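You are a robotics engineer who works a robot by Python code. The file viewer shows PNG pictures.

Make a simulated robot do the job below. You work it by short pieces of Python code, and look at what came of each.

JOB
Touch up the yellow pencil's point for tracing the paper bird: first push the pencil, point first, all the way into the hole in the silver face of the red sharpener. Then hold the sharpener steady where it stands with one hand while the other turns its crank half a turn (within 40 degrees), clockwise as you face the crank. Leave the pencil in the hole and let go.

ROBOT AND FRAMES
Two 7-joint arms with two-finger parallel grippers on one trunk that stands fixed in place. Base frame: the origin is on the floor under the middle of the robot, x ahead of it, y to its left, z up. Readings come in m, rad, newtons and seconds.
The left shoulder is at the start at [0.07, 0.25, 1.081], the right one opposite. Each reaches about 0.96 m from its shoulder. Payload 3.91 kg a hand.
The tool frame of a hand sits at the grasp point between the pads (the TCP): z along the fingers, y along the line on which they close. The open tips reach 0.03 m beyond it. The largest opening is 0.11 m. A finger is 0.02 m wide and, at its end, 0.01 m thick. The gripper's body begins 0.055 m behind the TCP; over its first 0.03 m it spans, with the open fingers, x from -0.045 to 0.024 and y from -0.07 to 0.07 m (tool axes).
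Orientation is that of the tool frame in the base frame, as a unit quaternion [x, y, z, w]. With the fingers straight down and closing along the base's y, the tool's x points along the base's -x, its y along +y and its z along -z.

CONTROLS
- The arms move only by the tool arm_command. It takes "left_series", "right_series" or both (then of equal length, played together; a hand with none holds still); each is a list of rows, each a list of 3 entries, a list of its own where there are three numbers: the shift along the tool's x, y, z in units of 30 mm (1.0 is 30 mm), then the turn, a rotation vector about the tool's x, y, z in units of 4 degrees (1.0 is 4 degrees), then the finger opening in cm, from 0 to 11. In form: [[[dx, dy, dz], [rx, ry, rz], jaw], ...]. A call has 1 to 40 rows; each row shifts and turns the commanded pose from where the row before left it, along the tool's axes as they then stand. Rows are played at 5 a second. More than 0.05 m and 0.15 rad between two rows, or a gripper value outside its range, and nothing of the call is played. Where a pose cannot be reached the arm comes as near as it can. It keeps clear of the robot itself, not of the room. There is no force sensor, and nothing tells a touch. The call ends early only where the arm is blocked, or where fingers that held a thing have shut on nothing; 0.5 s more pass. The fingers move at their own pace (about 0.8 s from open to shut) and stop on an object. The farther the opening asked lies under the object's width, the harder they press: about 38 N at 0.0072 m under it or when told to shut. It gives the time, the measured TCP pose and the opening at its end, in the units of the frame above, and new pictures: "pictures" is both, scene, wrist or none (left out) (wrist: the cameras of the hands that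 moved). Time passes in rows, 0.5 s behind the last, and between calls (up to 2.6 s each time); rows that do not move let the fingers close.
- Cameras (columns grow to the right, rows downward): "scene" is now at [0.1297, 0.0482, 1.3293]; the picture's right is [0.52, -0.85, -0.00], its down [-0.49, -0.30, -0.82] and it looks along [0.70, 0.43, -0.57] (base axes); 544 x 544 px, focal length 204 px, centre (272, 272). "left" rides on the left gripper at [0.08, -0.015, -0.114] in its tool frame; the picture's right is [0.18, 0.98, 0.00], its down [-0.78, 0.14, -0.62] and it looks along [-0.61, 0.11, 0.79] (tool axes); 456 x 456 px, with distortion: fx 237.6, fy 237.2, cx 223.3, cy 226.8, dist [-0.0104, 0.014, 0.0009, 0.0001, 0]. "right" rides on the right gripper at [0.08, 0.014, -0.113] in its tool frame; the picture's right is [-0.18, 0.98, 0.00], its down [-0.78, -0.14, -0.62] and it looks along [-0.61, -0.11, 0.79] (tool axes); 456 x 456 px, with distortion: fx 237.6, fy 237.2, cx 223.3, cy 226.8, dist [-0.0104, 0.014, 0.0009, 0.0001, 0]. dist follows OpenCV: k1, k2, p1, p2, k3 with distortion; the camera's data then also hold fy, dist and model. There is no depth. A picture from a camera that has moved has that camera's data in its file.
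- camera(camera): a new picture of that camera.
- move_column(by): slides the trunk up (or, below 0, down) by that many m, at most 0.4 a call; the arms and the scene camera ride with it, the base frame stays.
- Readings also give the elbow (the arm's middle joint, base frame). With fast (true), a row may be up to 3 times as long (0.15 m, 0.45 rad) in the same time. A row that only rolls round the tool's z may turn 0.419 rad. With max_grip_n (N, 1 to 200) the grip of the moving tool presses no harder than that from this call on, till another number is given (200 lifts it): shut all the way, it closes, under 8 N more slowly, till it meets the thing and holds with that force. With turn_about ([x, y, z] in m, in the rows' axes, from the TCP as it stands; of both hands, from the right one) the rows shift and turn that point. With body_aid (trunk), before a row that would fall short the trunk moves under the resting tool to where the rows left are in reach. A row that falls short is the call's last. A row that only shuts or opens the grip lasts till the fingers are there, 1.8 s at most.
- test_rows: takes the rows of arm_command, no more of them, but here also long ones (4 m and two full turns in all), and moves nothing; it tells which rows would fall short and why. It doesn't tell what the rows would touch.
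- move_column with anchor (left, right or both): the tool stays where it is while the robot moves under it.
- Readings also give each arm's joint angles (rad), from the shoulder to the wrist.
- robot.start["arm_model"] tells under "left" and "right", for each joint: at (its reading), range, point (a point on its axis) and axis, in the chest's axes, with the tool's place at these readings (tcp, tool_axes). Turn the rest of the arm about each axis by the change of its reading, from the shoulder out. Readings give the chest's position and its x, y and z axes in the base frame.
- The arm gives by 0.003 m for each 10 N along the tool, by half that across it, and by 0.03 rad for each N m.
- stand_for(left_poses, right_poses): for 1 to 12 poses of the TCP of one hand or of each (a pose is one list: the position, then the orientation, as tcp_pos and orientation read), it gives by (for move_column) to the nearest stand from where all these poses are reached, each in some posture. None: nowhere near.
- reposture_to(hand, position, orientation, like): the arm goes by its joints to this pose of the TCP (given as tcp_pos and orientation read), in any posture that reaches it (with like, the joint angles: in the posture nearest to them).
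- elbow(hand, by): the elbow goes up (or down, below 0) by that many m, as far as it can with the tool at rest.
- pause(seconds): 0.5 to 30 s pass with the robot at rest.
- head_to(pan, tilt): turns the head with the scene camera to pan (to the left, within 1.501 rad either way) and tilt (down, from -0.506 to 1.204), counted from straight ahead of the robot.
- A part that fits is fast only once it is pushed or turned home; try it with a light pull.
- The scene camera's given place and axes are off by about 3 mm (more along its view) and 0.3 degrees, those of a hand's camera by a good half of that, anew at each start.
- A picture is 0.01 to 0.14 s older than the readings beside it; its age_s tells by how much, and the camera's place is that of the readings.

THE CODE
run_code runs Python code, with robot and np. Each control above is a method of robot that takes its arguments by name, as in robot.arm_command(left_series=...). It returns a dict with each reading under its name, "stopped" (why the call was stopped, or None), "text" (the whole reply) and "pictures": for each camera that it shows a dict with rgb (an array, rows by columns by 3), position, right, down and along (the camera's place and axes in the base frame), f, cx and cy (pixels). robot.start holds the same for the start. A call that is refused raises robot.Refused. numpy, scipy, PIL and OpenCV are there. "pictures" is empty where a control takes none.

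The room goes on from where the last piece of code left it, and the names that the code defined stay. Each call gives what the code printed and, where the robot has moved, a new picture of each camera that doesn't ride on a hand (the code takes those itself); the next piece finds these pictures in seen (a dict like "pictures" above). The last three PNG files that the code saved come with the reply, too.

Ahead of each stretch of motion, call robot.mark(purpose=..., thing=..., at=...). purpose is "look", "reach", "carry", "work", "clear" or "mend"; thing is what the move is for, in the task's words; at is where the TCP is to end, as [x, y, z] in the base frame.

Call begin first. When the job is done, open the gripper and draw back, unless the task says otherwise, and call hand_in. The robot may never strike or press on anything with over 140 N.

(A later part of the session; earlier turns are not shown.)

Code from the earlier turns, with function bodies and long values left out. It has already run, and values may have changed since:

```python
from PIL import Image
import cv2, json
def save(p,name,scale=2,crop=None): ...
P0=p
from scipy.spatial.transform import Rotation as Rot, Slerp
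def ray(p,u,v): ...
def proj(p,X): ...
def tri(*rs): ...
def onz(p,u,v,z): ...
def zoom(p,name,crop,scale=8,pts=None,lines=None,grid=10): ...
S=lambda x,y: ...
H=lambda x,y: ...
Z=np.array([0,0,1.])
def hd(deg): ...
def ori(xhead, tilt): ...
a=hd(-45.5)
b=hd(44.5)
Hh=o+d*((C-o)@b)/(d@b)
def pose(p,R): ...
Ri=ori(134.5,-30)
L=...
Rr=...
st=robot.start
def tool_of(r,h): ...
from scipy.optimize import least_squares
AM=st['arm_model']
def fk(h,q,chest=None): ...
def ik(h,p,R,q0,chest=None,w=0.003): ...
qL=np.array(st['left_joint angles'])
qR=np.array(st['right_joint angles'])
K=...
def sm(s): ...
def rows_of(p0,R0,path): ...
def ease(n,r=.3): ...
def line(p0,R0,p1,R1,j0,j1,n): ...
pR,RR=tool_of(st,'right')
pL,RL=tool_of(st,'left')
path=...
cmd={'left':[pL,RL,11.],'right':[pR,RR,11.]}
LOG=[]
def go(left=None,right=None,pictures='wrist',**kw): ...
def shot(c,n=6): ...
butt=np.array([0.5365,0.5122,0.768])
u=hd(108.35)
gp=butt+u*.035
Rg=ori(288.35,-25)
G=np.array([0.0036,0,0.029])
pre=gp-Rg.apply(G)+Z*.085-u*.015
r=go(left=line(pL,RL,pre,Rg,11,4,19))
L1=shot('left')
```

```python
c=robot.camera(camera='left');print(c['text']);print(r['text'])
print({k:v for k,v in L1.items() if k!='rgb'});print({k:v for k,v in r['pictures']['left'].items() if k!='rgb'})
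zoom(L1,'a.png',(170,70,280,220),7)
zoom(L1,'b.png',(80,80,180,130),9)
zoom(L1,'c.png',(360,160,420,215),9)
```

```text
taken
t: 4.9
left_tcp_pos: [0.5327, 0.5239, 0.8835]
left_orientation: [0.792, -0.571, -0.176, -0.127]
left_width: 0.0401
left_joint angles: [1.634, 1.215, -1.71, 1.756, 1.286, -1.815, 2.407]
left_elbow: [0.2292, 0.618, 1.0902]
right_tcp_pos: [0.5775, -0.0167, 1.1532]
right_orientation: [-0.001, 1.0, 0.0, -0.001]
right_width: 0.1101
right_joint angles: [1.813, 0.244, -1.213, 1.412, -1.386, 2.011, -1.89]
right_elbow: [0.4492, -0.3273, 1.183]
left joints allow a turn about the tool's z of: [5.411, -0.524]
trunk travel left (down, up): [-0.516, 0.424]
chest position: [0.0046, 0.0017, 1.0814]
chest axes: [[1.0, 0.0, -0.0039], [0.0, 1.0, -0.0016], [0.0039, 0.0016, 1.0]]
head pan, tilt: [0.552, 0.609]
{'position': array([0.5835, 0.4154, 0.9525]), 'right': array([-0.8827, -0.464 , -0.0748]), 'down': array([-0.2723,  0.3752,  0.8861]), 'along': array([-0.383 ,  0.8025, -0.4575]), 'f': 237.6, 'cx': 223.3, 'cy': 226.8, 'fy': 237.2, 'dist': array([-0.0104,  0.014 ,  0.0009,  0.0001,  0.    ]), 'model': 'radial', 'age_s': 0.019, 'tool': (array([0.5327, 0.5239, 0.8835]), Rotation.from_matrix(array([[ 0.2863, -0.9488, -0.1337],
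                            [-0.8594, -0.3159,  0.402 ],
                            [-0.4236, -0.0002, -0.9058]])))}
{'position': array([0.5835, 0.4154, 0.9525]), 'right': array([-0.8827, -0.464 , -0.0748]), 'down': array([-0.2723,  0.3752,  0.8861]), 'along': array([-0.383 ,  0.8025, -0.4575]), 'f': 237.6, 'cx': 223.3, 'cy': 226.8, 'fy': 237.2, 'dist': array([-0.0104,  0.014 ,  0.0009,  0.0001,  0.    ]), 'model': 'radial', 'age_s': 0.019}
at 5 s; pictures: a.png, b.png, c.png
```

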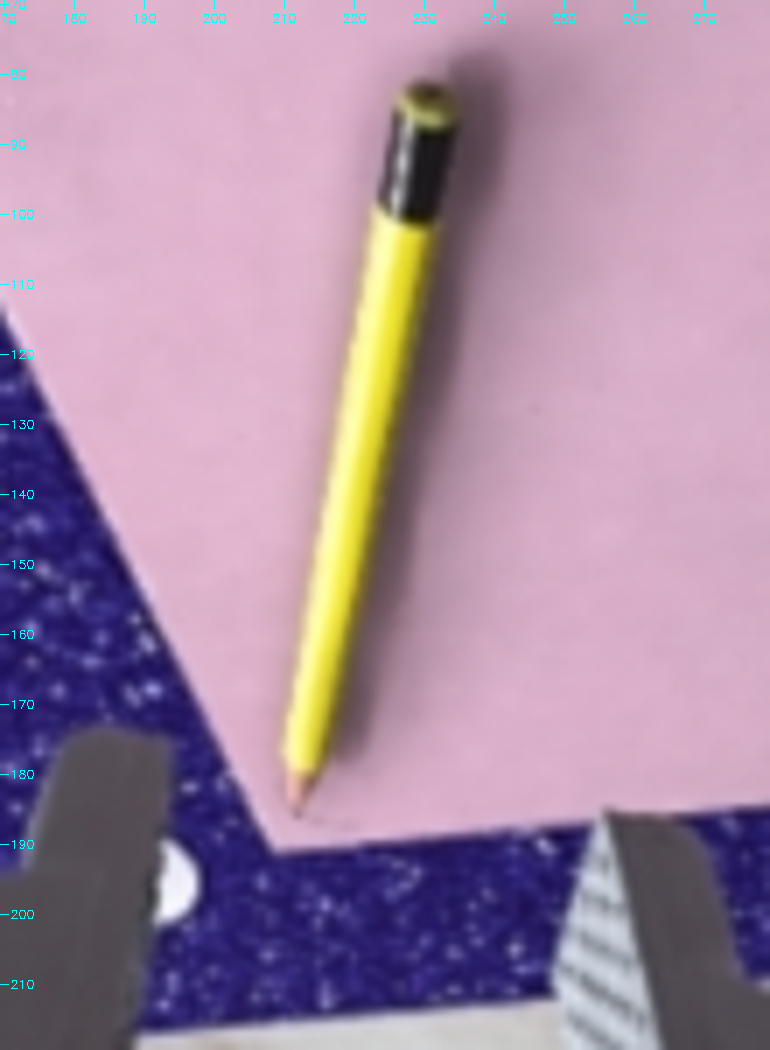

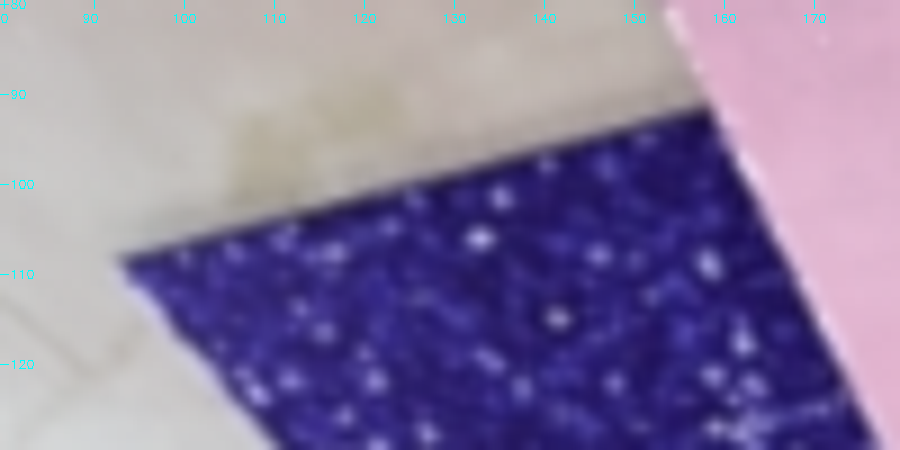

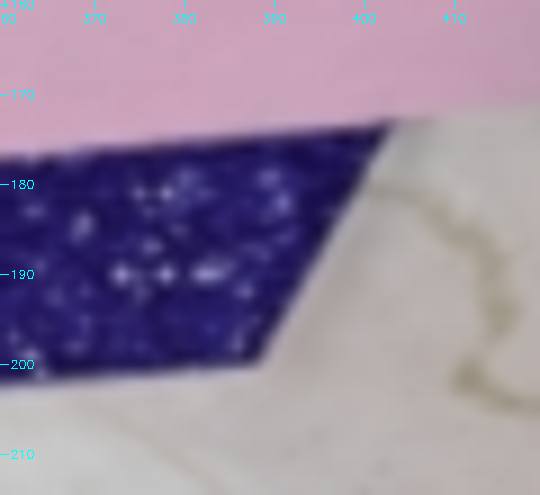

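```python
L1b=shot('left');print(L1b['position'],L1b['along'],np.abs(L1b['rgb'].astype(int)-L1['rgb']).mean())
g=lambda p:cv2.cvtColor(p['rgb'],cv2.COLOR_RGB2GRAY).astype(np.float32)
print(cv2.phaseCorrelate(g(L1)[40:170,60:300],g(L1b)[40:170,60:300]))
prs=[((343.4,182.2),(208.5,191.6)),((282.2,211),None),((294,229.8),(92.3,108.3)),((342.6,50),(388.5,200)),((271.8,191),(230.5,84.2)),((335.5,183.3),(211.8,186.3)),((327.7,184.3),(212.8,178.8)),((308,74),(403.3,172.7))]
for x,y in prs:
    if y: print(tri(ray(P0left,*x),ray(L1,*y)))
print(tri(ray(P0left,282.2,211),ray(L1,158.3,91)))
T,R=tool_of(st,'left')
print(proj(P0left,T+R.apply([[.01,-.055,.03],[-.01,-.055,.03],[.01,.055,.03],[-.01,.055,.03]])))
print([(139.7,166.5),(141.3,191),(304.8,192.6),(294.5,214.5)])
T,R=L1['tool'];print(proj(L1,T+R.apply([[.01,-.02,.03],[.01,.02,.03],[-.01,.02,.03]])))
print([(194.3,174.6),(255.5,184.9),(248,208.5)])
T,R=tool_of(st,'right')
print(proj(P0right,T+R.apply([[.01,-.055,.03],[-.01,-.055,.03],[.01,.055,.03],[-.01,.055,.03]])))
print([(139,192),(149.7,215),(305,164.8),(304.6,191.5)])
zoom(P0left,'a.png',(270,20,400,110),7)
zoom(L1b,'b.png',(170,70,280,220),7)
```

```text
[0.5835 0.4154 0.9525] [-0.383   0.8025 -0.4575] 3.033853365137991
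((-0.0019400461440568506, 0.49008575265607135), 0.9945631305082344)
(array([0.4913, 0.6592, 0.766 ]), [0.0026, 0.0026])
(array([0.6341, 0.6015, 0.766 ]), [0.0022, 0.0022])
(array([0.2804, 0.5501, 0.7607]), [0.0022, 0.0022])
(array([0.5376, 0.5155, 0.769 ]), [0.0033, 0.0033])
(array([0.4947, 0.641 , 0.7704]), [0.0024, 0.0024])
(array([0.5001, 0.626 , 0.7707]), [0.0028, 0.0028])
(array([0.3196, 0.51  , 0.7609]), [0.0026, 0.0026])
(array([0.5858, 0.555 , 0.7649]), [0.0018, 0.0018])
[[138.7354 163.9164]
 [139.7984 191.0596]
 [302.3214 190.8795]
 [292.0889 214.3207]]
[(139.7, 166.5), (141.3, 191), (304.8, 192.6), (294.5, 214.5)]
[[195.0526 171.8389]
 [255.0209 181.7391]
 [247.8079 206.5632]]
[(194.3, 174.6), (255.5, 184.9), (248, 208.5)]
[[141.3255 192.4336]
 [151.8177 215.891 ]
 [305.838  165.4537]
 [304.8999 192.6511]]
[(139, 192), (149.7, 215), (305, 164.8), (304.6, 191.5)]
at 5 s; pictures: a.png, b.png
```

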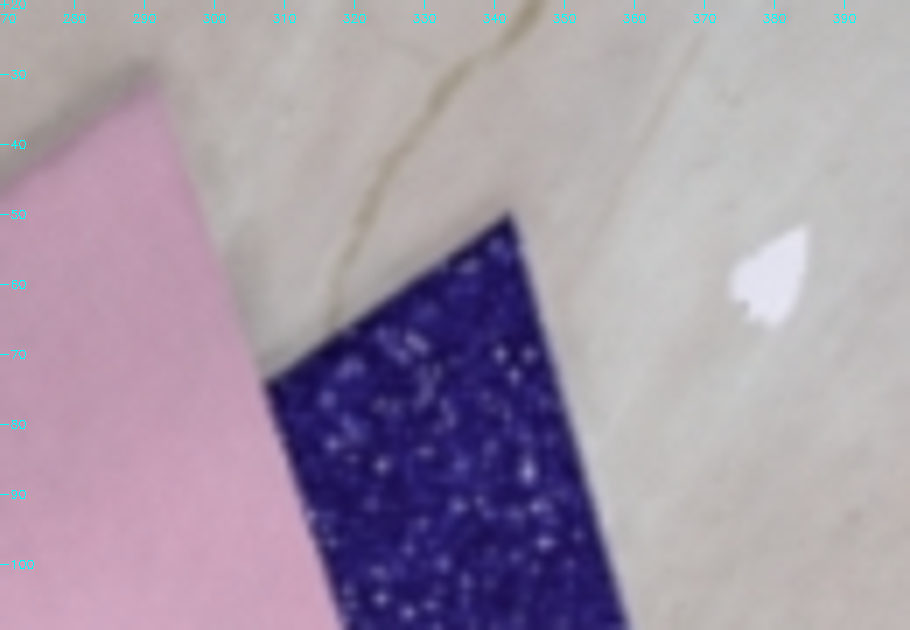

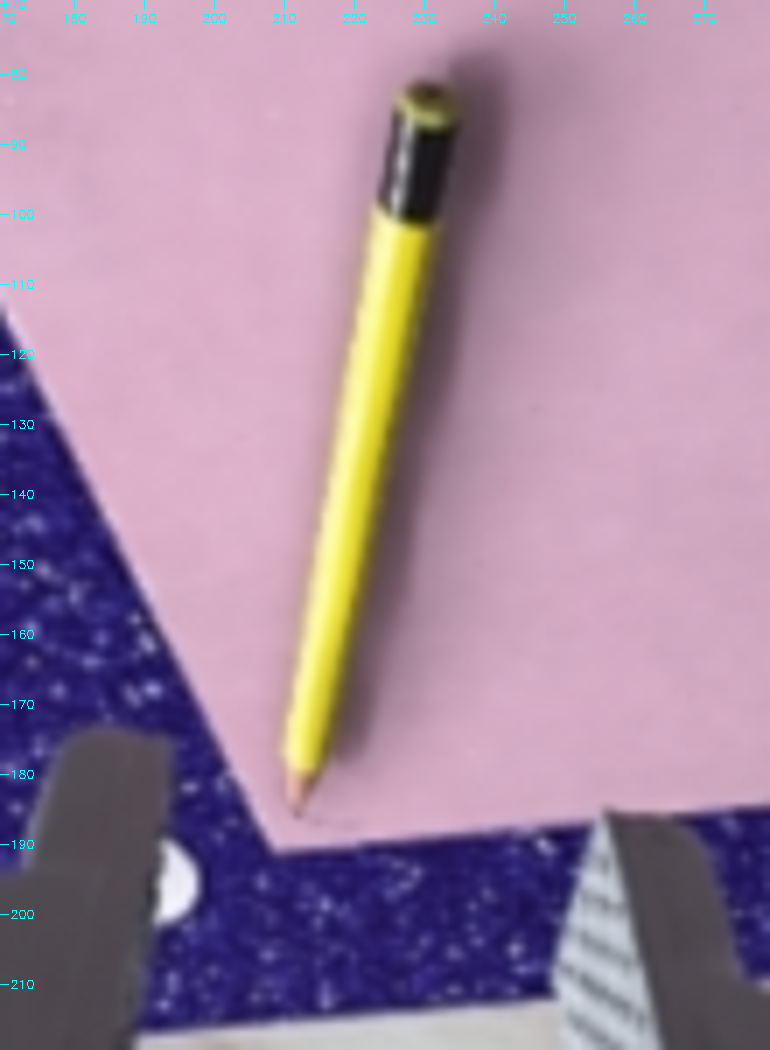

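```python
def adj(p,d):
    q=dict(p);M=np.stack([p['right'],p['down'],p['along']],1)
    q['position']=p['position']+M@d[:3];M=M@Rot.from_rotvec(d[3:6]).as_matrix()
    q['right'],q['down'],q['along']=M.T;return q
P0left['tool']=tool_of(st,'left');P0right['tool']=tool_of(st,'right')
V={'S0':('scene',P0),'L0':('left',P0left),'R0':('right',P0right),'L1':('left',L1)}
FING=[('L0',[.01,-.055,.03],(139.7,166.5)),('L0',[-.01,-.055,.03],(141.3,191)),('L0',[.01,.055,.03],(304.8,192.6)),('L0',[-.01,.055,.03],(294.5,214.5)),
('L1',[.01,-.02,.03],(194.3,174.6)),('L1',[.01,.02,.03],(255.5,184.9)),('L1',[-.01,.02,.03],(248,208.5)),
('R0',[.01,-.055,.03],(139,192)),('R0',[-.01,-.055,.03],(149.7,215)),('R0',[.01,.055,.03],(305,164.8)),('R0',[-.01,.055,.03],(304.6,191.5))]
OBS={'pk1':{'L0':(343.4,182.2),'L1':(208.5,191.6),'S0':S(211,348)},
'pu1':{'L0':(294,229.8),'L1':(92.3,108.3),'S0':S(350,294)},
'pu2':{'L0':(342.4,49.5),'L1':(388.5,200),'S0':S(95,551)},
'x1':{'L0':(307.3,73.8),'L1':(403.3,172.7)},'x2':{'L0':(282.2,211),'L1':(158.3,91)},
'pk2':{'S0':S(160,612),'L0':(291.5,31)},'pk3':{'S0':S(443,572),'L0':H(360,222)},
'gr1':{'S0':(294.6,307.4),'L0':(160.5,218.5),'R0':(376.7,113.6)},'gr2':{'S0':S(611,224),'R0':H(833,421)},
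'butt':{'L0':(271.8,191),'L1':(230.5,84.2)},'tip':{'L0':(335.5,183.3),'L1':(211.8,186.3)},'cone':{'L0':(327.7,184.3),'L1':(212.8,178.0)}}
PL={k:(0,.0007) for k in('pk1','pu1','pu2','x1','x2','pk2','pk3','gr1','gr2')};PL.update(butt=(.0045,.0005),tip=(.0045,.0005),cone=(.0045,.0005))
def BA(verbose=True):
    cams=['scene','left','right'];vs=list(V);ps=list(OBS)
    X0=np.array([tri(*[ray(V[v][1],*q) for v,q in OBS[k].items()])[0] for k in ps])
    sg={'scene':np.r_[.003,.003,.005,[np.radians(.35)]*3],'left':np.r_[.0018,.0018,.003,[np.radians(.22)]*3]};sg['right']=sg['left']
    sv=np.r_[[.0004]*3,[np.radians(.08)]*3]
    def un(x):
        c={k:x[6*i:6*i+6]*sg[k] for i,k in enumerate(cams)};o=18
        w={k:x[o+6*i:o+6*i+6]*sv for i,k in enumerate(vs)};o+=6*len(vs)
        return c,w,.765+x[o]*.001,X0+.001*x[o+1:].reshape(-1,3),o
    def f(x):
        c,w,z0,X,o=un(x);res=[x[:o]]
        Q={v:adj(V[v][1],c[V[v][0]]+w[v]) for v in vs}
        for v,t,q in FING:
            T,R=V[v][1]['tool'];res.append((proj(adj(V[v][1],c[V[v][0]]),T+R.apply(t))[0]-q)/.8)
        for k,Xk in zip(ps,X):
            for v,q in OBS[k].items(): res.append((proj(Q[v],Xk)[0]-q)/.5)
            if k in PL: res.append([(Xk[2]-z0-PL[k][0])/PL[k][1]])
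        return np.concatenate(res)
    s=least_squares(f,np.zeros(18+6*len(vs)+1+3*len(ps)),loss='soft_l1',f_scale=2)
    c,w,z0,X,o=un(s.x);cov=np.linalg.inv(s.jac.T@s.jac)
    Q={v:adj(V[v][1],c[V[v][0]]+w[v]) for v in vs}
    if verbose:
        print('cost',s.cost,'z0',z0,'+-mm',cov[o,o]**.5)
        for k in cams: print(k,c[k][:3]*1e3,np.degrees(c[k][3:]))
        for k,Xk in zip(ps,X): print(k,Xk,{v:(proj(Q[v],Xk)[0]-q).round(1).tolist() for v,q in OBS[k].items()})
    return c,Q,z0,dict(zip(ps,X))
CAL,Q,z0,PT=BA()
d=PT['tip']-PT['butt'];print(np.linalg.norm(d),np.degrees(np.arctan2(d[1],d[0])))
```

```text
cost 27.18281663089644 z0 0.761007346801115 +-mm 1.4377769240056586
scene [-1.0371 -0.0494 -2.2685] [ 0.013  -0.3215 -0.2088]
left [-1.7744 -1.3358 -0.7549] [-0.0425  0.3954  0.2989]
right [0.4495 0.57   1.3488] [0.0976 0.1687 0.0312]
pk1 [0.4904 0.6647 0.7614] {'L0': [0.3, -0.3], 'L1': [-0.1, -0.3], 'S0': [0.1, 0.0]}
pu1 [0.6367 0.6061 0.7608] {'L0': [-0.3, 0.2], 'L1': [0.1, 0.1], 'S0': [0.1, -0.2]}
pu2 [0.2784 0.5507 0.7608] {'L0': [-0.1, 0.1], 'L1': [0.0, 0.3], 'S0': [0.1, 0.2]}
x1 [0.3183 0.5104 0.7608] {'L0': [0.5, 0.3], 'L1': [0.3, -0.1]}
x2 [0.5869 0.5576 0.7609] {'L0': [-0.4, -0.0], 'L1': [-0.0, 0.2]}
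pk2 [0.2714 0.4642 0.7611] {'S0': [-0.3, 0.2], 'L0': [-0.1, 0.1]}
pk3 [0.4113 0.306  0.7609] {'S0': [-0.0, -0.3], 'L0': [-0.1, -0.1]}
gr1 [0.6597 0.277  0.7607] {'S0': [0.2, -0.1], 'L0': [-0.4, 0.3], 'R0': [0.3, -0.2]}
gr2 [0.9173 0.4233 0.7611] {'S0': [-0.3, 0.0], 'R0': [-0.1, 0.1]}
butt [0.538  0.5187 0.7655] {'L0': [0.8, 0.4], 'L1': [0.2, -0.2]}
tip [0.4939 0.6461 0.7657] {'L0': [0.3, -0.4], 'L1': [-0.2, -0.4]}
cone [0.4998 0.6307 0.7656] {'L0': [0.2, -0.1], 'L1': [-0.1, -0.2]}
0.13484886722771225 109.07904805104945
at 5 s; pictures: none, as the robot has not moved
```

```python
u=hd(109.08);gp=PT['butt']+u*.033;Rg=ori(289.08,-25)
tgt=gp-Rg.apply(G)
robot.mark(purpose='reach',thing='yellow pencil',at=list(map(float,tgt)))
r=go(left=line(cmd['left'][0],cmd['left'][1],tgt+Z*.018,Rg,4,3,6))
L2=shot('left');L2['tool']=tool_of(r,'left');save(L2,'a.png',2)
zoom(adj(L2,CAL['left']),'b.png',(170,110,280,260),7,pts=[PT[k] for k in('butt','tip','cone','pk1')])
for k in('butt','tip','cone','pk1','pu1','x2','pu2','x1'): print(k,proj(adj(L2,CAL['left']),PT[k]))
```

```text
left tcp [0.5294 0.5415 0.8127] err mm [-0.7608  0.152   1.3726] rot err deg [ 0.1672 -0.0157 -0.0889] w 0.03 q [1.536, 1.22, -1.773, 1.714, 1.229, -1.665, 2.424]
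t 6.5 stopped None chest [0.0046, 0.0017, 1.0815]
butt [[235.3232 127.0763]]
tip [[209.5342 227.6966]]
cone [[210.8728 220.5185]]
pk1 [[205.7273 231.099 ]]
pu1 [[ 56.7894 148.2186]]
x2 [[139.6389 131.5412]]
pu2 [[416.7784 244.264 ]]
x1 [[441.9918 220.355 ]]
at 6 s; pictures: scene, a.png, b.png
```

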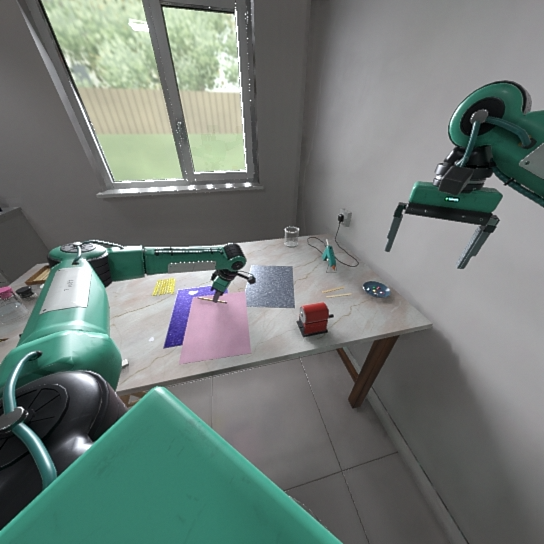

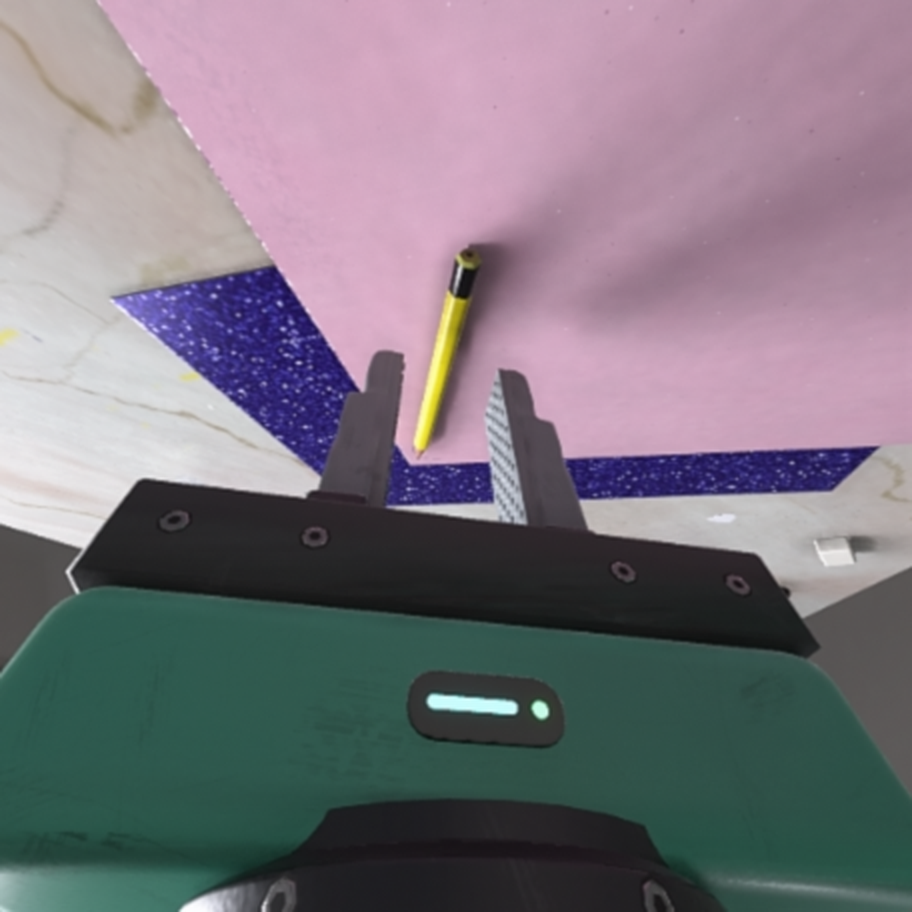

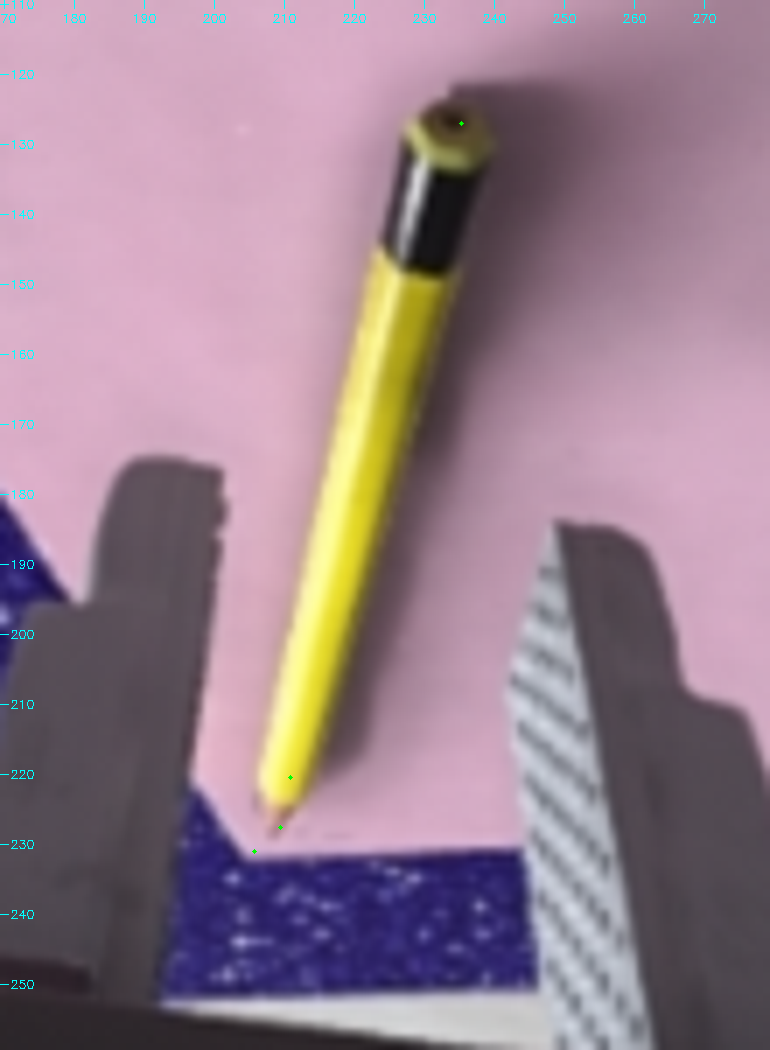

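```python
zoom(L2,'a.png',(45,120,150,165),9)
V['L2']=('left',L2)
OBS['butt']['L2']=(233.7,128.3);OBS['tip']['L2']=(208.3,229);OBS['pk1']['L2']=(204.6,232.4);OBS['cone']['L2']=(209.8,221.7)
OBS['pu1']['L2']=(54.5,148.8);OBS['x2']['L2']=(137.3,132.3)
FING+=[('L2',[.01,-.015,.03],(201.5,176)),('L2',[.01,.015,.03],(248.4,183.5)),('L2',[-.01,.015,.03],(241.4,207.7))]
CAL,Q,z0,PT=BA()
T,R=L2['tool'];p=adj(L2,CAL['left'])
M=lambda p:np.stack([p['right'],p['down'],p['along']],1)
def as_seen(v,X):  # point as the view's own reading would place it
    p=adj(V[v][1],CAL[V[v][0]]);return p['position']+M(p)@(M(Q[v]).T@(X-Q[v]['position']))
for k in('butt','tip'): print(k,as_seen('L2',PT[k]),R.inv().apply(as_seen('L2',PT[k])-T))
```

```text
cost 36.27939884877553 z0 0.7616928144149642 +-mm 1.0471292052768573
scene [-1.1983 -0.1958 -1.5591] [ 0.0257 -0.3005 -0.1585]
left [-1.507  -1.8234 -0.5402] [-0.0873  0.3596  0.3455]
right [0.3964 0.5841 1.3301] [0.1012 0.1859 0.0408]
pk1 [0.491  0.6644 0.7623] {'L0': [0.4, -0.2], 'L1': [-0.1, -0.1], 'S0': [0.1, 0.0], 'L2': [0.1, -0.3]}
pu1 [0.6369 0.6055 0.7614] {'L0': [-0.4, 0.1], 'L1': [-0.1, -0.0], 'S0': [0.2, -0.2], 'L2': [0.1, 0.2]}
pu2 [0.2791 0.5509 0.7614] {'L0': [0.0, 0.2], 'L1': [0.1, 0.3], 'S0': [0.1, 0.2]}
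x1 [0.319  0.5106 0.7613] {'L0': [0.6, 0.4], 'L1': [0.4, -0.0]}
x2 [0.5873 0.5572 0.7615] {'L0': [-0.5, -0.0], 'L1': [-0.3, 0.1], 'L2': [0.2, 0.1]}
pk2 [0.272  0.4644 0.7617] {'S0': [-0.3, 0.2], 'L0': [-0.1, 0.1]}
pk3 [0.4114 0.3063 0.7616] {'S0': [-0.1, -0.3], 'L0': [-0.1, -0.1]}
gr1 [0.6596 0.277  0.7613] {'S0': [0.2, -0.1], 'L0': [-0.4, 0.3], 'R0': [0.3, -0.2]}
gr2 [0.9169 0.423  0.7618] {'S0': [-0.4, 0.0], 'R0': [-0.1, 0.1]}
butt [0.5383 0.5185 0.7662] {'L0': [0.7, 0.4], 'L1': [0.1, -0.1], 'L2': [0.0, -0.0]}
tip [0.4945 0.6459 0.7665] {'L0': [0.3, -0.3], 'L1': [-0.2, -0.2], 'L2': [0.1, -0.3]}
cone [0.5002 0.6304 0.7664] {'L0': [0.2, -0.1], 'L1': [-0.0, -0.0], 'L2': [-0.0, -0.2]}
butt [0.5388 0.5187 0.7666] [ 0.0419 -0.0014  0.0313]
tip [0.495  0.6462 0.767 ] [-0.0803 -0.0015  0.0882]
at 6 s; pictures: a.png
```

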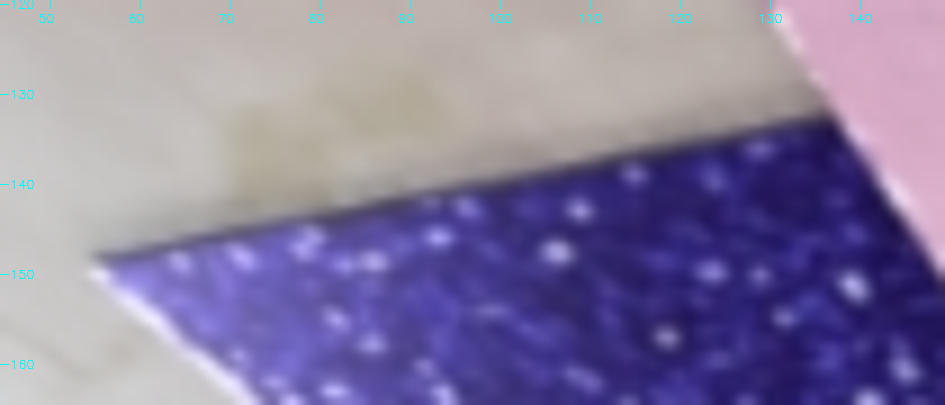

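```python
p0=cmd['left'][0];tgt=p0+Rg.apply([0,-.0014,0])-Z*.018
robot.mark(purpose='reach',thing='yellow pencil',at=list(map(float,tgt)))
r=go(left=line(p0,Rg,tgt,Rg,3,2.2,4)+[(tgt,Rg,2.2),(tgt,Rg,0)],max_grip_n=22)
L3=shot('left');L3['tool']=tool_of(r,'left');save(L3,'a.png',2)
zoom(adj(L3,CAL['left']),'b.png',(180,130,270,260),7,pts=[PT[k] for k in('butt','tip','cone','pk1')])
```

```text
left tcp [0.5311 0.543  0.7949] err mm [-0.3839  1.1944  1.5726] rot err deg [ 0.0112 -0.0419 -0.0831] w 0.0067 q [1.504, 1.208, -1.777, 1.693, 1.218, -1.634, 2.429]
t 8.9 stopped None chest [0.0046, 0.0016, 1.0815]
at 9 s; pictures: scene, a.png, b.png
```

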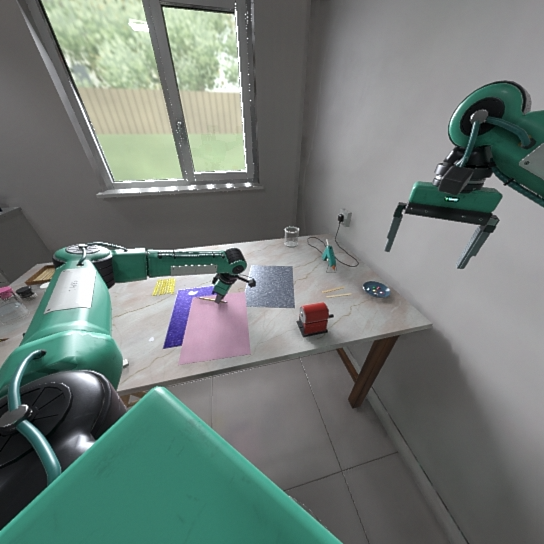

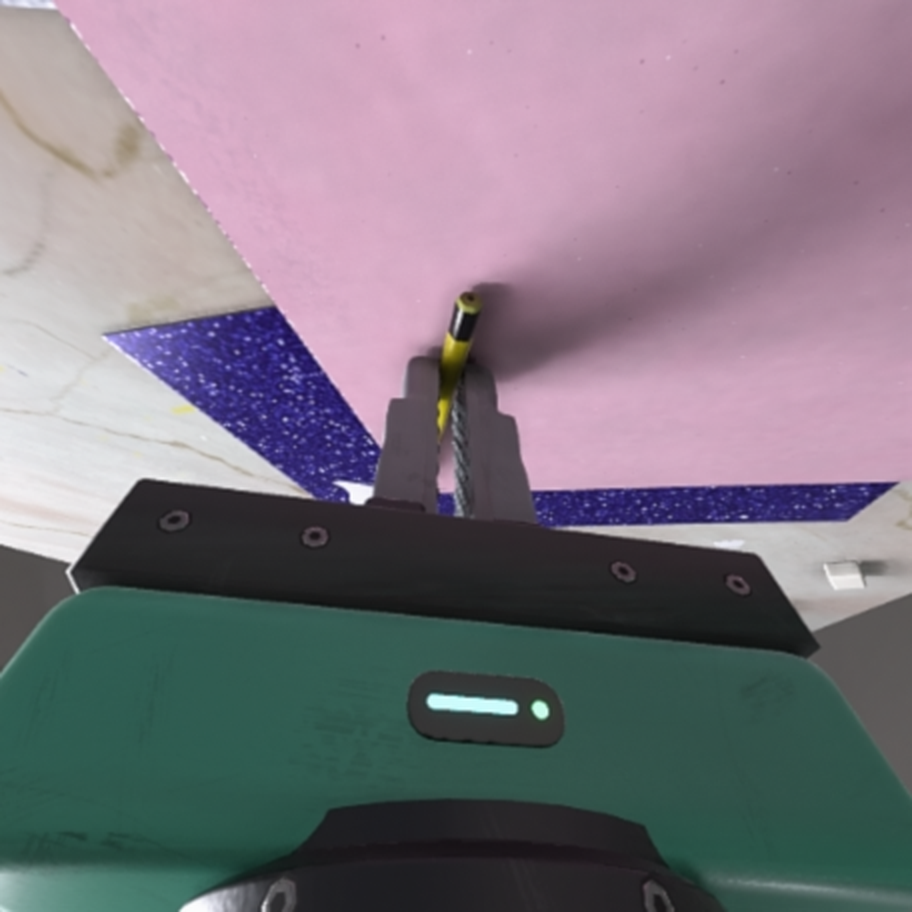

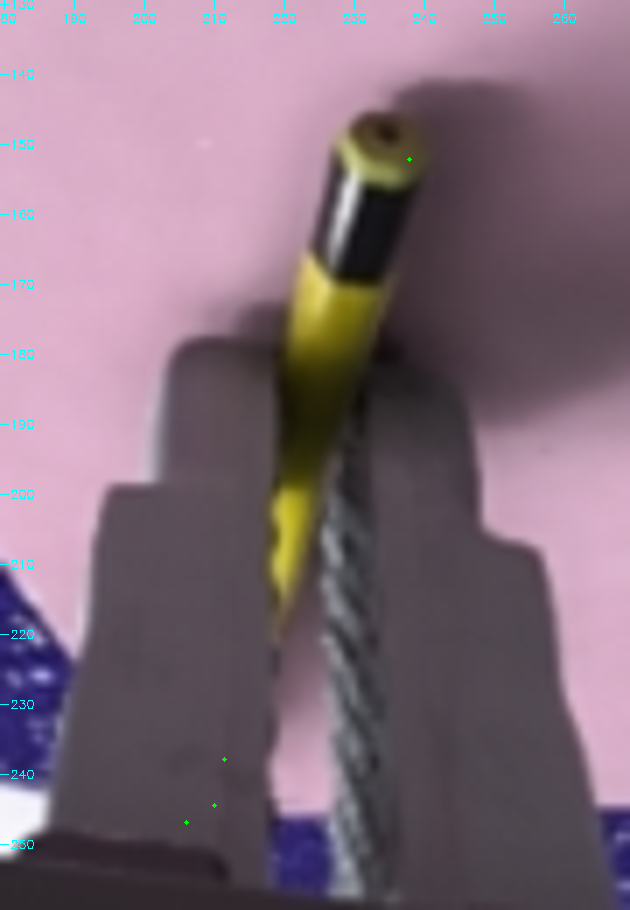

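```python
def bez(P,s):
    P=[np.array(x,float) for x in P]
    while len(P)>1:P=[x*(1-s)+y*s for x,y in zip(P[:-1],P[1:])]
    return P[0]
def chk(h,path):
    rows=rows_of(cmd[h][0],cmd[h][1],path)
    print(len(rows),'max step',max(np.linalg.norm(x[0]) for x in rows)*.03,'max turn',np.radians(max(np.linalg.norm(x[1]) for x in rows)*4),robot.test_rows(**{h+'_series':rows})['text'])
g0=cmd['left'][0]+Rg.apply(G)
g1=Hh-a*(.102+.035)+b*.055+Z*.008
n=26;ss=ease(n,.2);rr=np.r_[0,0,0,ease(n-3,.17)]
path=[]
for s_,r_ in zip(ss,rr):
    R=ori(289.08+(134.5-289.08)*r_,-25)
    path.append((bez([g0,g0+Z*.13,g1+np.array([0,.07,.02]),g1],s_)-R.apply(G),R,0))
chk('left',path)
robot.mark(purpose='carry',thing='yellow pencil',at=list(map(float,path[-1][0])))
r=go(left=path)
L4=shot('left');L4['tool']=tool_of(r,'left');save(L4,'a.png',2)
R4=shot('right');R4['tool']=tool_of(r,'right');save(R4,'b.png',2)
S4=shot('scene');zoom(S4,'c.png',(240,270,345,345),9)
```

```text
26 max step 0.01401479543038768 max turn 0.14131153562940946 every row is in reach
left tcp [0.5114 0.3544 0.8829] err mm [0.4003 0.2751 1.7808] rot err deg [-0.1372  0.1481  0.1523] w 0.0066 q [1.628, 1.391, -1.7, 2.112, 1.576, -1.066, -0.079]
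t 14.3 stopped None chest [0.005, 0.0019, 1.0806]
at 14 s; pictures: scene, a.png, b.png, c.png
```

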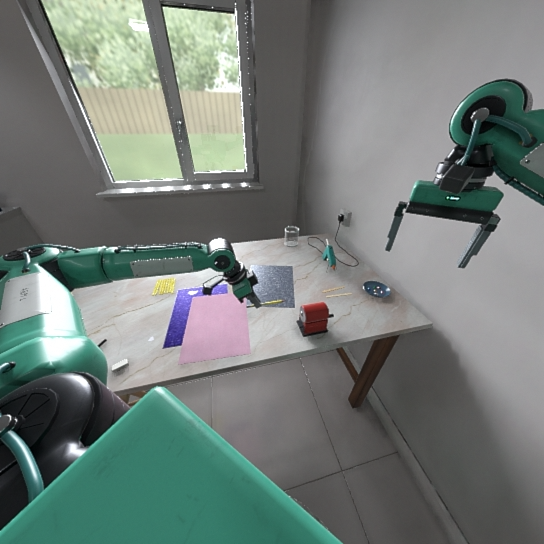

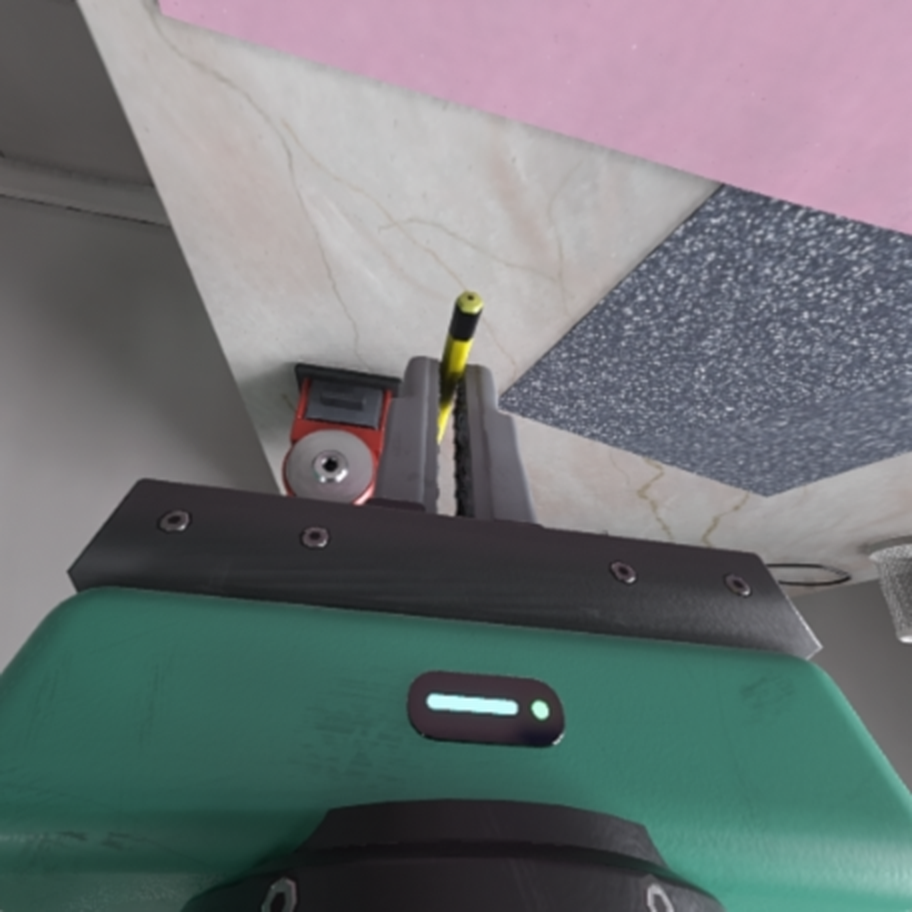

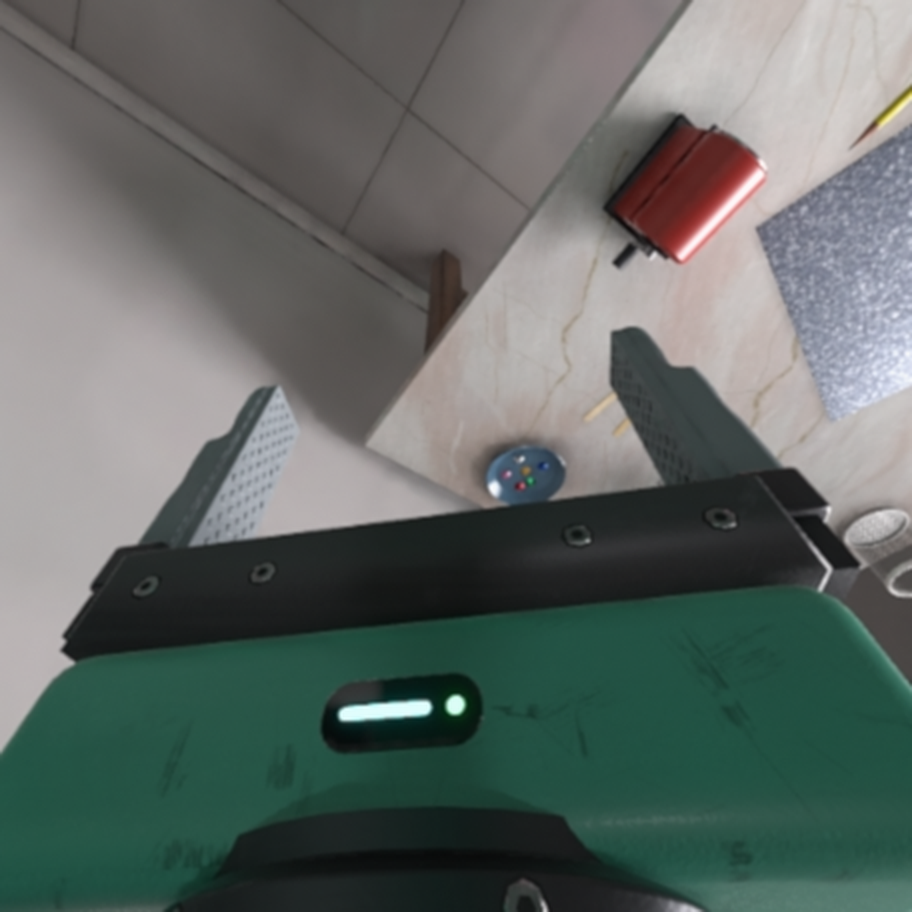

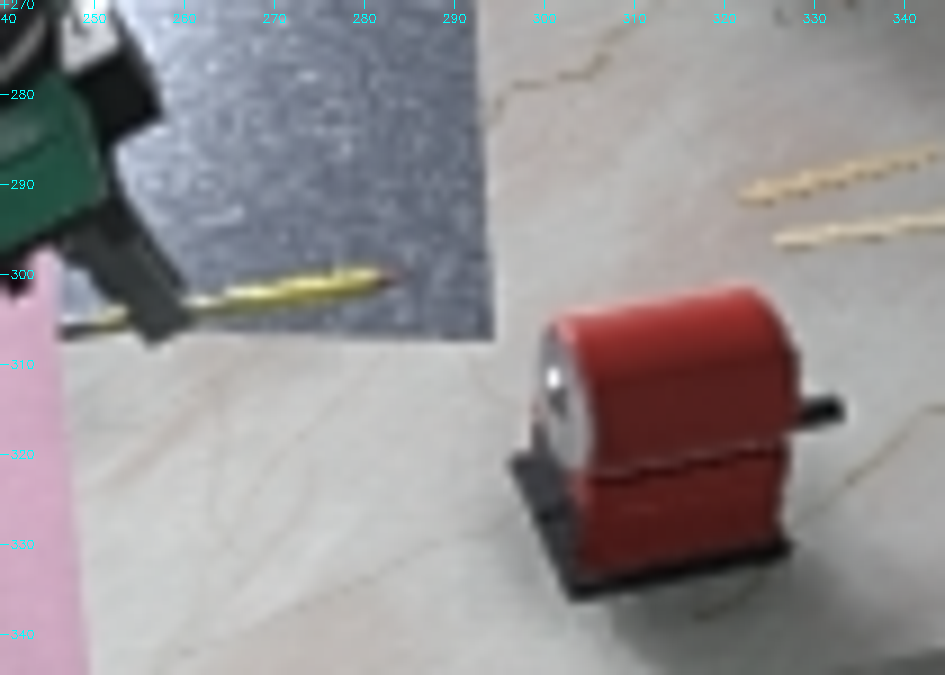

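```python
zoom(L4,'a.png',(130,170,215,260),11)
zoom(L4,'b.png',(205,135,290,225),11)
zoom(R4,'c.png',(366,35,456,125),10)
p=adj(L4,CAL['left'])
for k in('pk3','gr1','gr2'): print(k,proj(p,PT[k]))
print(tri(ray(p,164.2,232.2),ray(Q['S0'],301.3,312.7)))
```

```text
pk3 [[85.0501  4.7025]]
gr1 [[245.9958 202.9651]]
gr2 [[384.5969 248.2717]]
(array([0.5768, 0.2172, 0.8342]), [0.0029, 0.0029])
at 14 s; pictures: a.png, b.png, c.png
```

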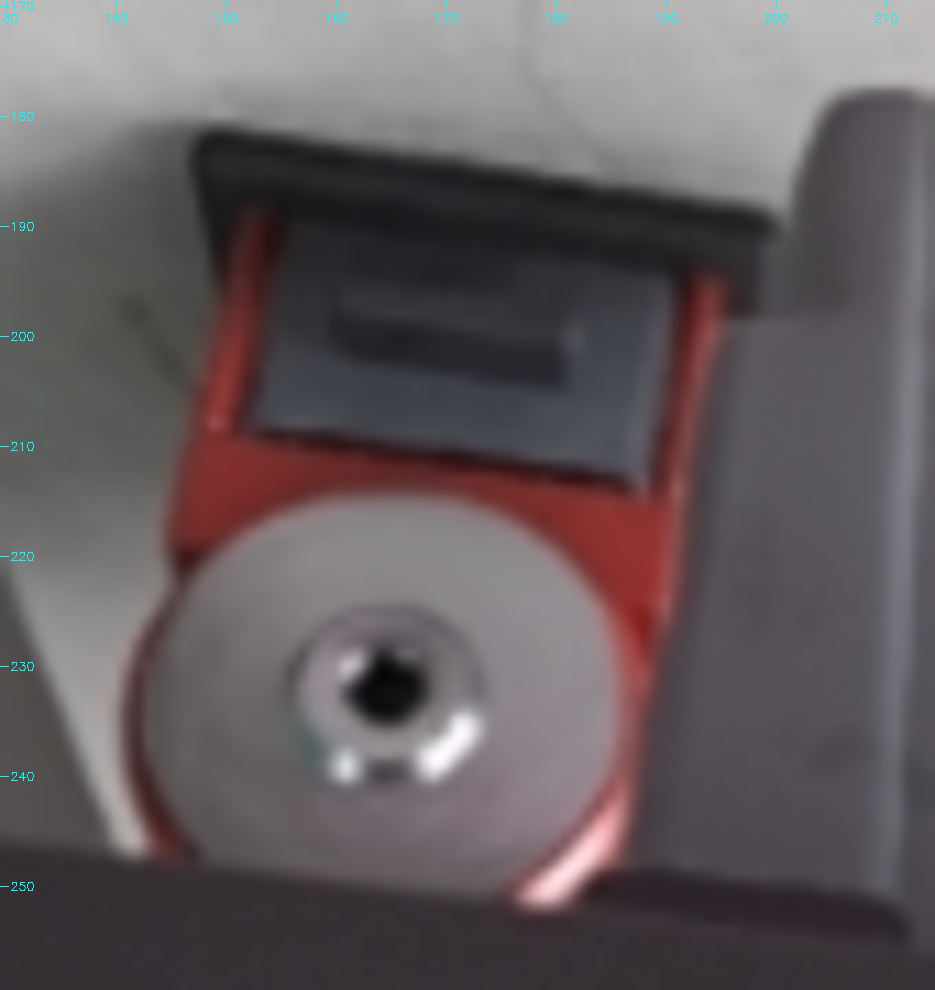

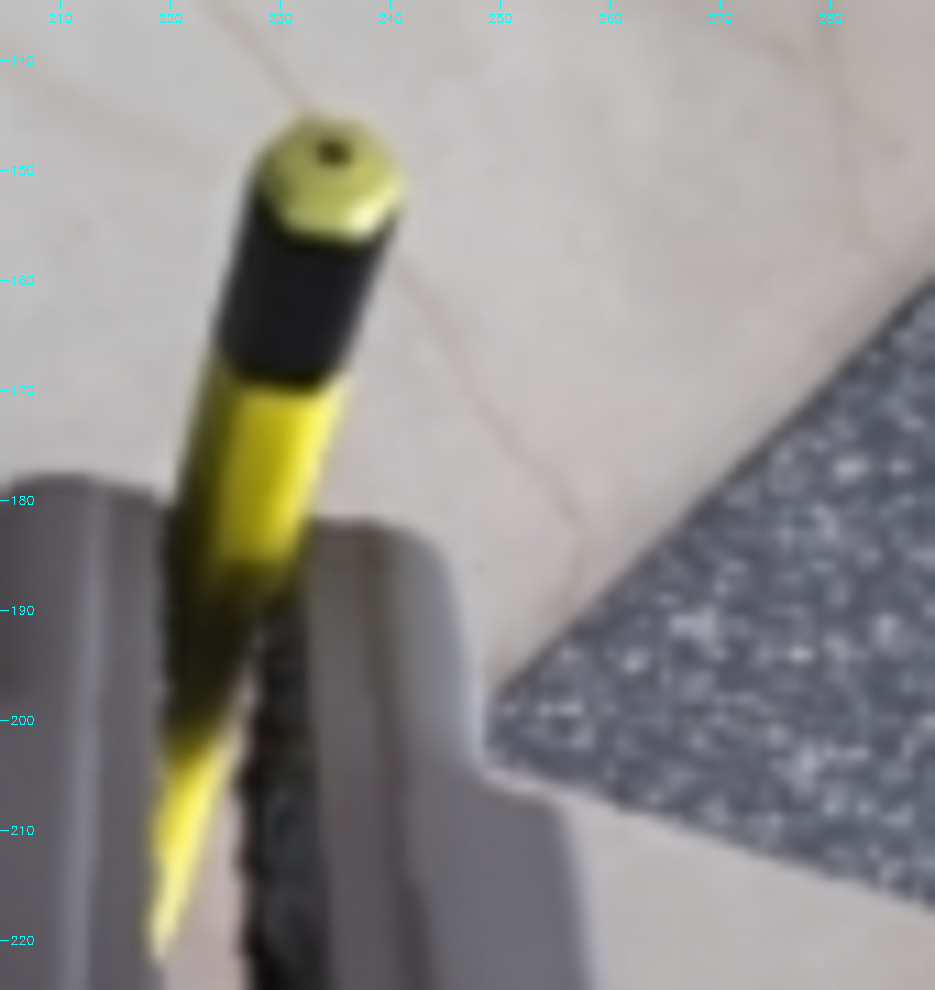

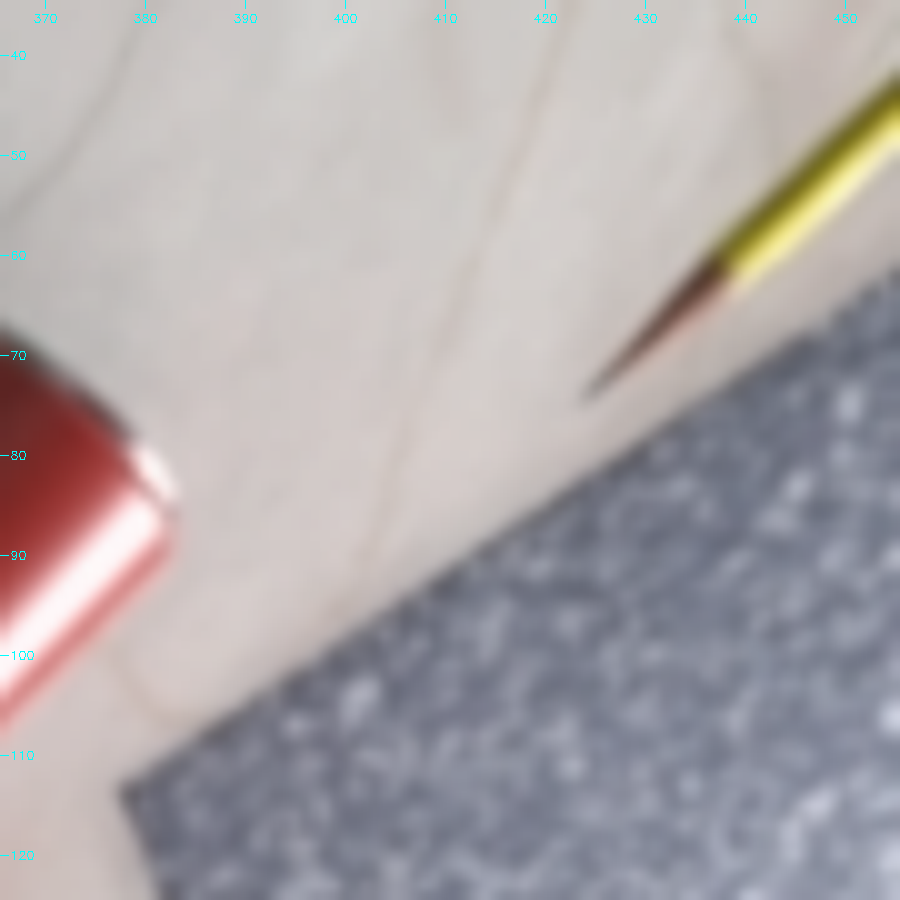

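```python
V['L4']=('left',L4);V['R4']=('right',R4);V['S4']=('scene',S4)
OBS['gr1'].update(L4=(244.6,202.6),R4=(377.0,113.4),S4=(294.6,307.4))
OBS['gr2'].update(L4=(384.3,248))
OBS['bA']={'L4':(147,180.8),'S0':(303,336.5),'R0':(339.5,55.7)}
OBS['cone4']={'R4':(437.6,61.8),'S4':(281.3,300.6)}
CAL,Q,z0,PT=BA()
p=Q['L4']
for z in(.760,.762):
    A_,B_=onz(p,147,180.8,z),onz(p,199.8,188.7,z);print(A_,B_,(A_+B_)/2,np.linalg.norm(B_-A_),np.degrees(np.arctan2(*(B_-A_)[[1,0]])))
def onpl(p,u,v,P,n):
    o,d=ray(p,u,v);return o+d*((P-o)@n)/(d@n)
F=(A_+B_)/2
for off in(-.003,0,.003):
    print(off,onpl(p,164.5,232.2,F+a*off,a),onpl(p,140.2,235,F+a*off,a),onpl(p,142,235,F+a*off,a),onpl(p,186.3,233,F+a*off,a))
T,R=L4['tool'];print('cone in tool',R.inv().apply(PT['cone4']-T))
T3,R3=L3['tool'];print([R3.inv().apply(PT[k]-T3) for k in('butt','cone','tip')])
im=np.concatenate([P0['rgb'][270:380,150:300],S4['rgb'][270:380,150:300]],0);Image.fromarray(im).resize((750,1100),Image.BICUBIC).save('a.png')
```

```text
cost 37.85382181618835 z0 0.7616968318705166 +-mm 0.9225712944893816
scene [-1.3633  0.1305 -1.035 ] [ 0.0077 -0.2911 -0.0925]
left [-1.5138 -1.7757 -0.3618] [-0.0616  0.3683  0.3918]
right [0.2694 0.8006 1.2404] [ 0.1799  0.2289 -0.0245]
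pk1 [0.4909 0.6643 0.7622] {'L0': [0.4, -0.2], 'L1': [-0.1, -0.1], 'S0': [0.2, -0.0], 'L2': [0.1, -0.2]}
pu1 [0.6367 0.6052 0.7614] {'L0': [-0.4, 0.1], 'L1': [-0.0, -0.0], 'S0': [0.2, -0.2], 'L2': [0.1, 0.2]}
pu2 [0.279  0.551  0.7614] {'L0': [0.0, 0.2], 'L1': [0.1, 0.3], 'S0': [0.1, 0.2]}
x1 [0.3189 0.5107 0.7613] {'L0': [0.6, 0.4], 'L1': [0.4, -0.0]}
x2 [0.5871 0.5571 0.7615] {'L0': [-0.5, 0.0], 'L1': [-0.3, 0.1], 'L2': [0.2, 0.1]}
pk2 [0.2718 0.4645 0.7617] {'S0': [-0.3, 0.2], 'L0': [-0.1, 0.1]}
pk3 [0.411  0.3064 0.7616] {'S0': [-0.0, -0.3], 'L0': [-0.1, -0.1]}
gr1 [0.6582 0.2763 0.7614] {'S0': [0.3, 0.0], 'L0': [-0.7, 0.0], 'R0': [0.1, -0.2], 'L4': [0.2, 0.0], 'R4': [0.2, -0.0], 'S4': [0.1, -0.0]}
gr2 [0.9154 0.4229 0.7618] {'S0': [-0.4, 0.0], 'R0': [-0.0, 0.2], 'L4': [-0.1, -0.1]}
butt [0.5382 0.5185 0.7662] {'L0': [0.8, 0.5], 'L1': [0.1, -0.1], 'L2': [0.0, -0.1]}
tip [0.4944 0.6458 0.7665] {'L0': [0.3, -0.3], 'L1': [-0.2, -0.2], 'L2': [0.1, -0.2]}
cone [0.5001 0.6303 0.7663] {'L0': [0.2, -0.1], 'L1': [-0.0, -0.0], 'L2': [-0.0, -0.1]}
bA [0.5499 0.1924 0.7622] {'L4': [0.1, 0.1], 'S0': [-0.2, 0.1], 'R0': [-0.2, -0.2]}
cone4 [0.5733 0.2902 0.8577] {'R4': [-0.0, -0.0], 'S4': [-0.0, -0.0]}
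[0.5512 0.1897 0.76  ] [0.6007 0.2399 0.76  ] [0.576  0.2148 0.76  ] 0.07045653479401817 45.38520701436743
[0.5498 0.1923 0.762 ] [0.5988 0.2419 0.762 ] [0.5743 0.2171 0.762 ] 0.06972044309769951 45.38520701436746
-0.003 [0.5731 0.2201 0.8336] [0.5543 0.2017 0.8413] [0.5558 0.2031 0.841 ] [0.5911 0.2378 0.8308]
0 [0.5749 0.2177 0.8323] [0.556  0.1991 0.84  ] [0.5574 0.2004 0.8397] [0.5932 0.2356 0.8294]
0.003 [0.5767 0.2153 0.8309] [0.5576 0.1964 0.8388] [0.559  0.1978 0.8385] [0.5952 0.2334 0.8281]
cone in tool [-0.0702 -0.001   0.0605]
[array([0.0352, 0.0013, 0.0152]), array([-0.0719,  0.0009,  0.065 ]), array([-0.0869,  0.0013,  0.0718])]
at 14 s; pictures: a.png
```

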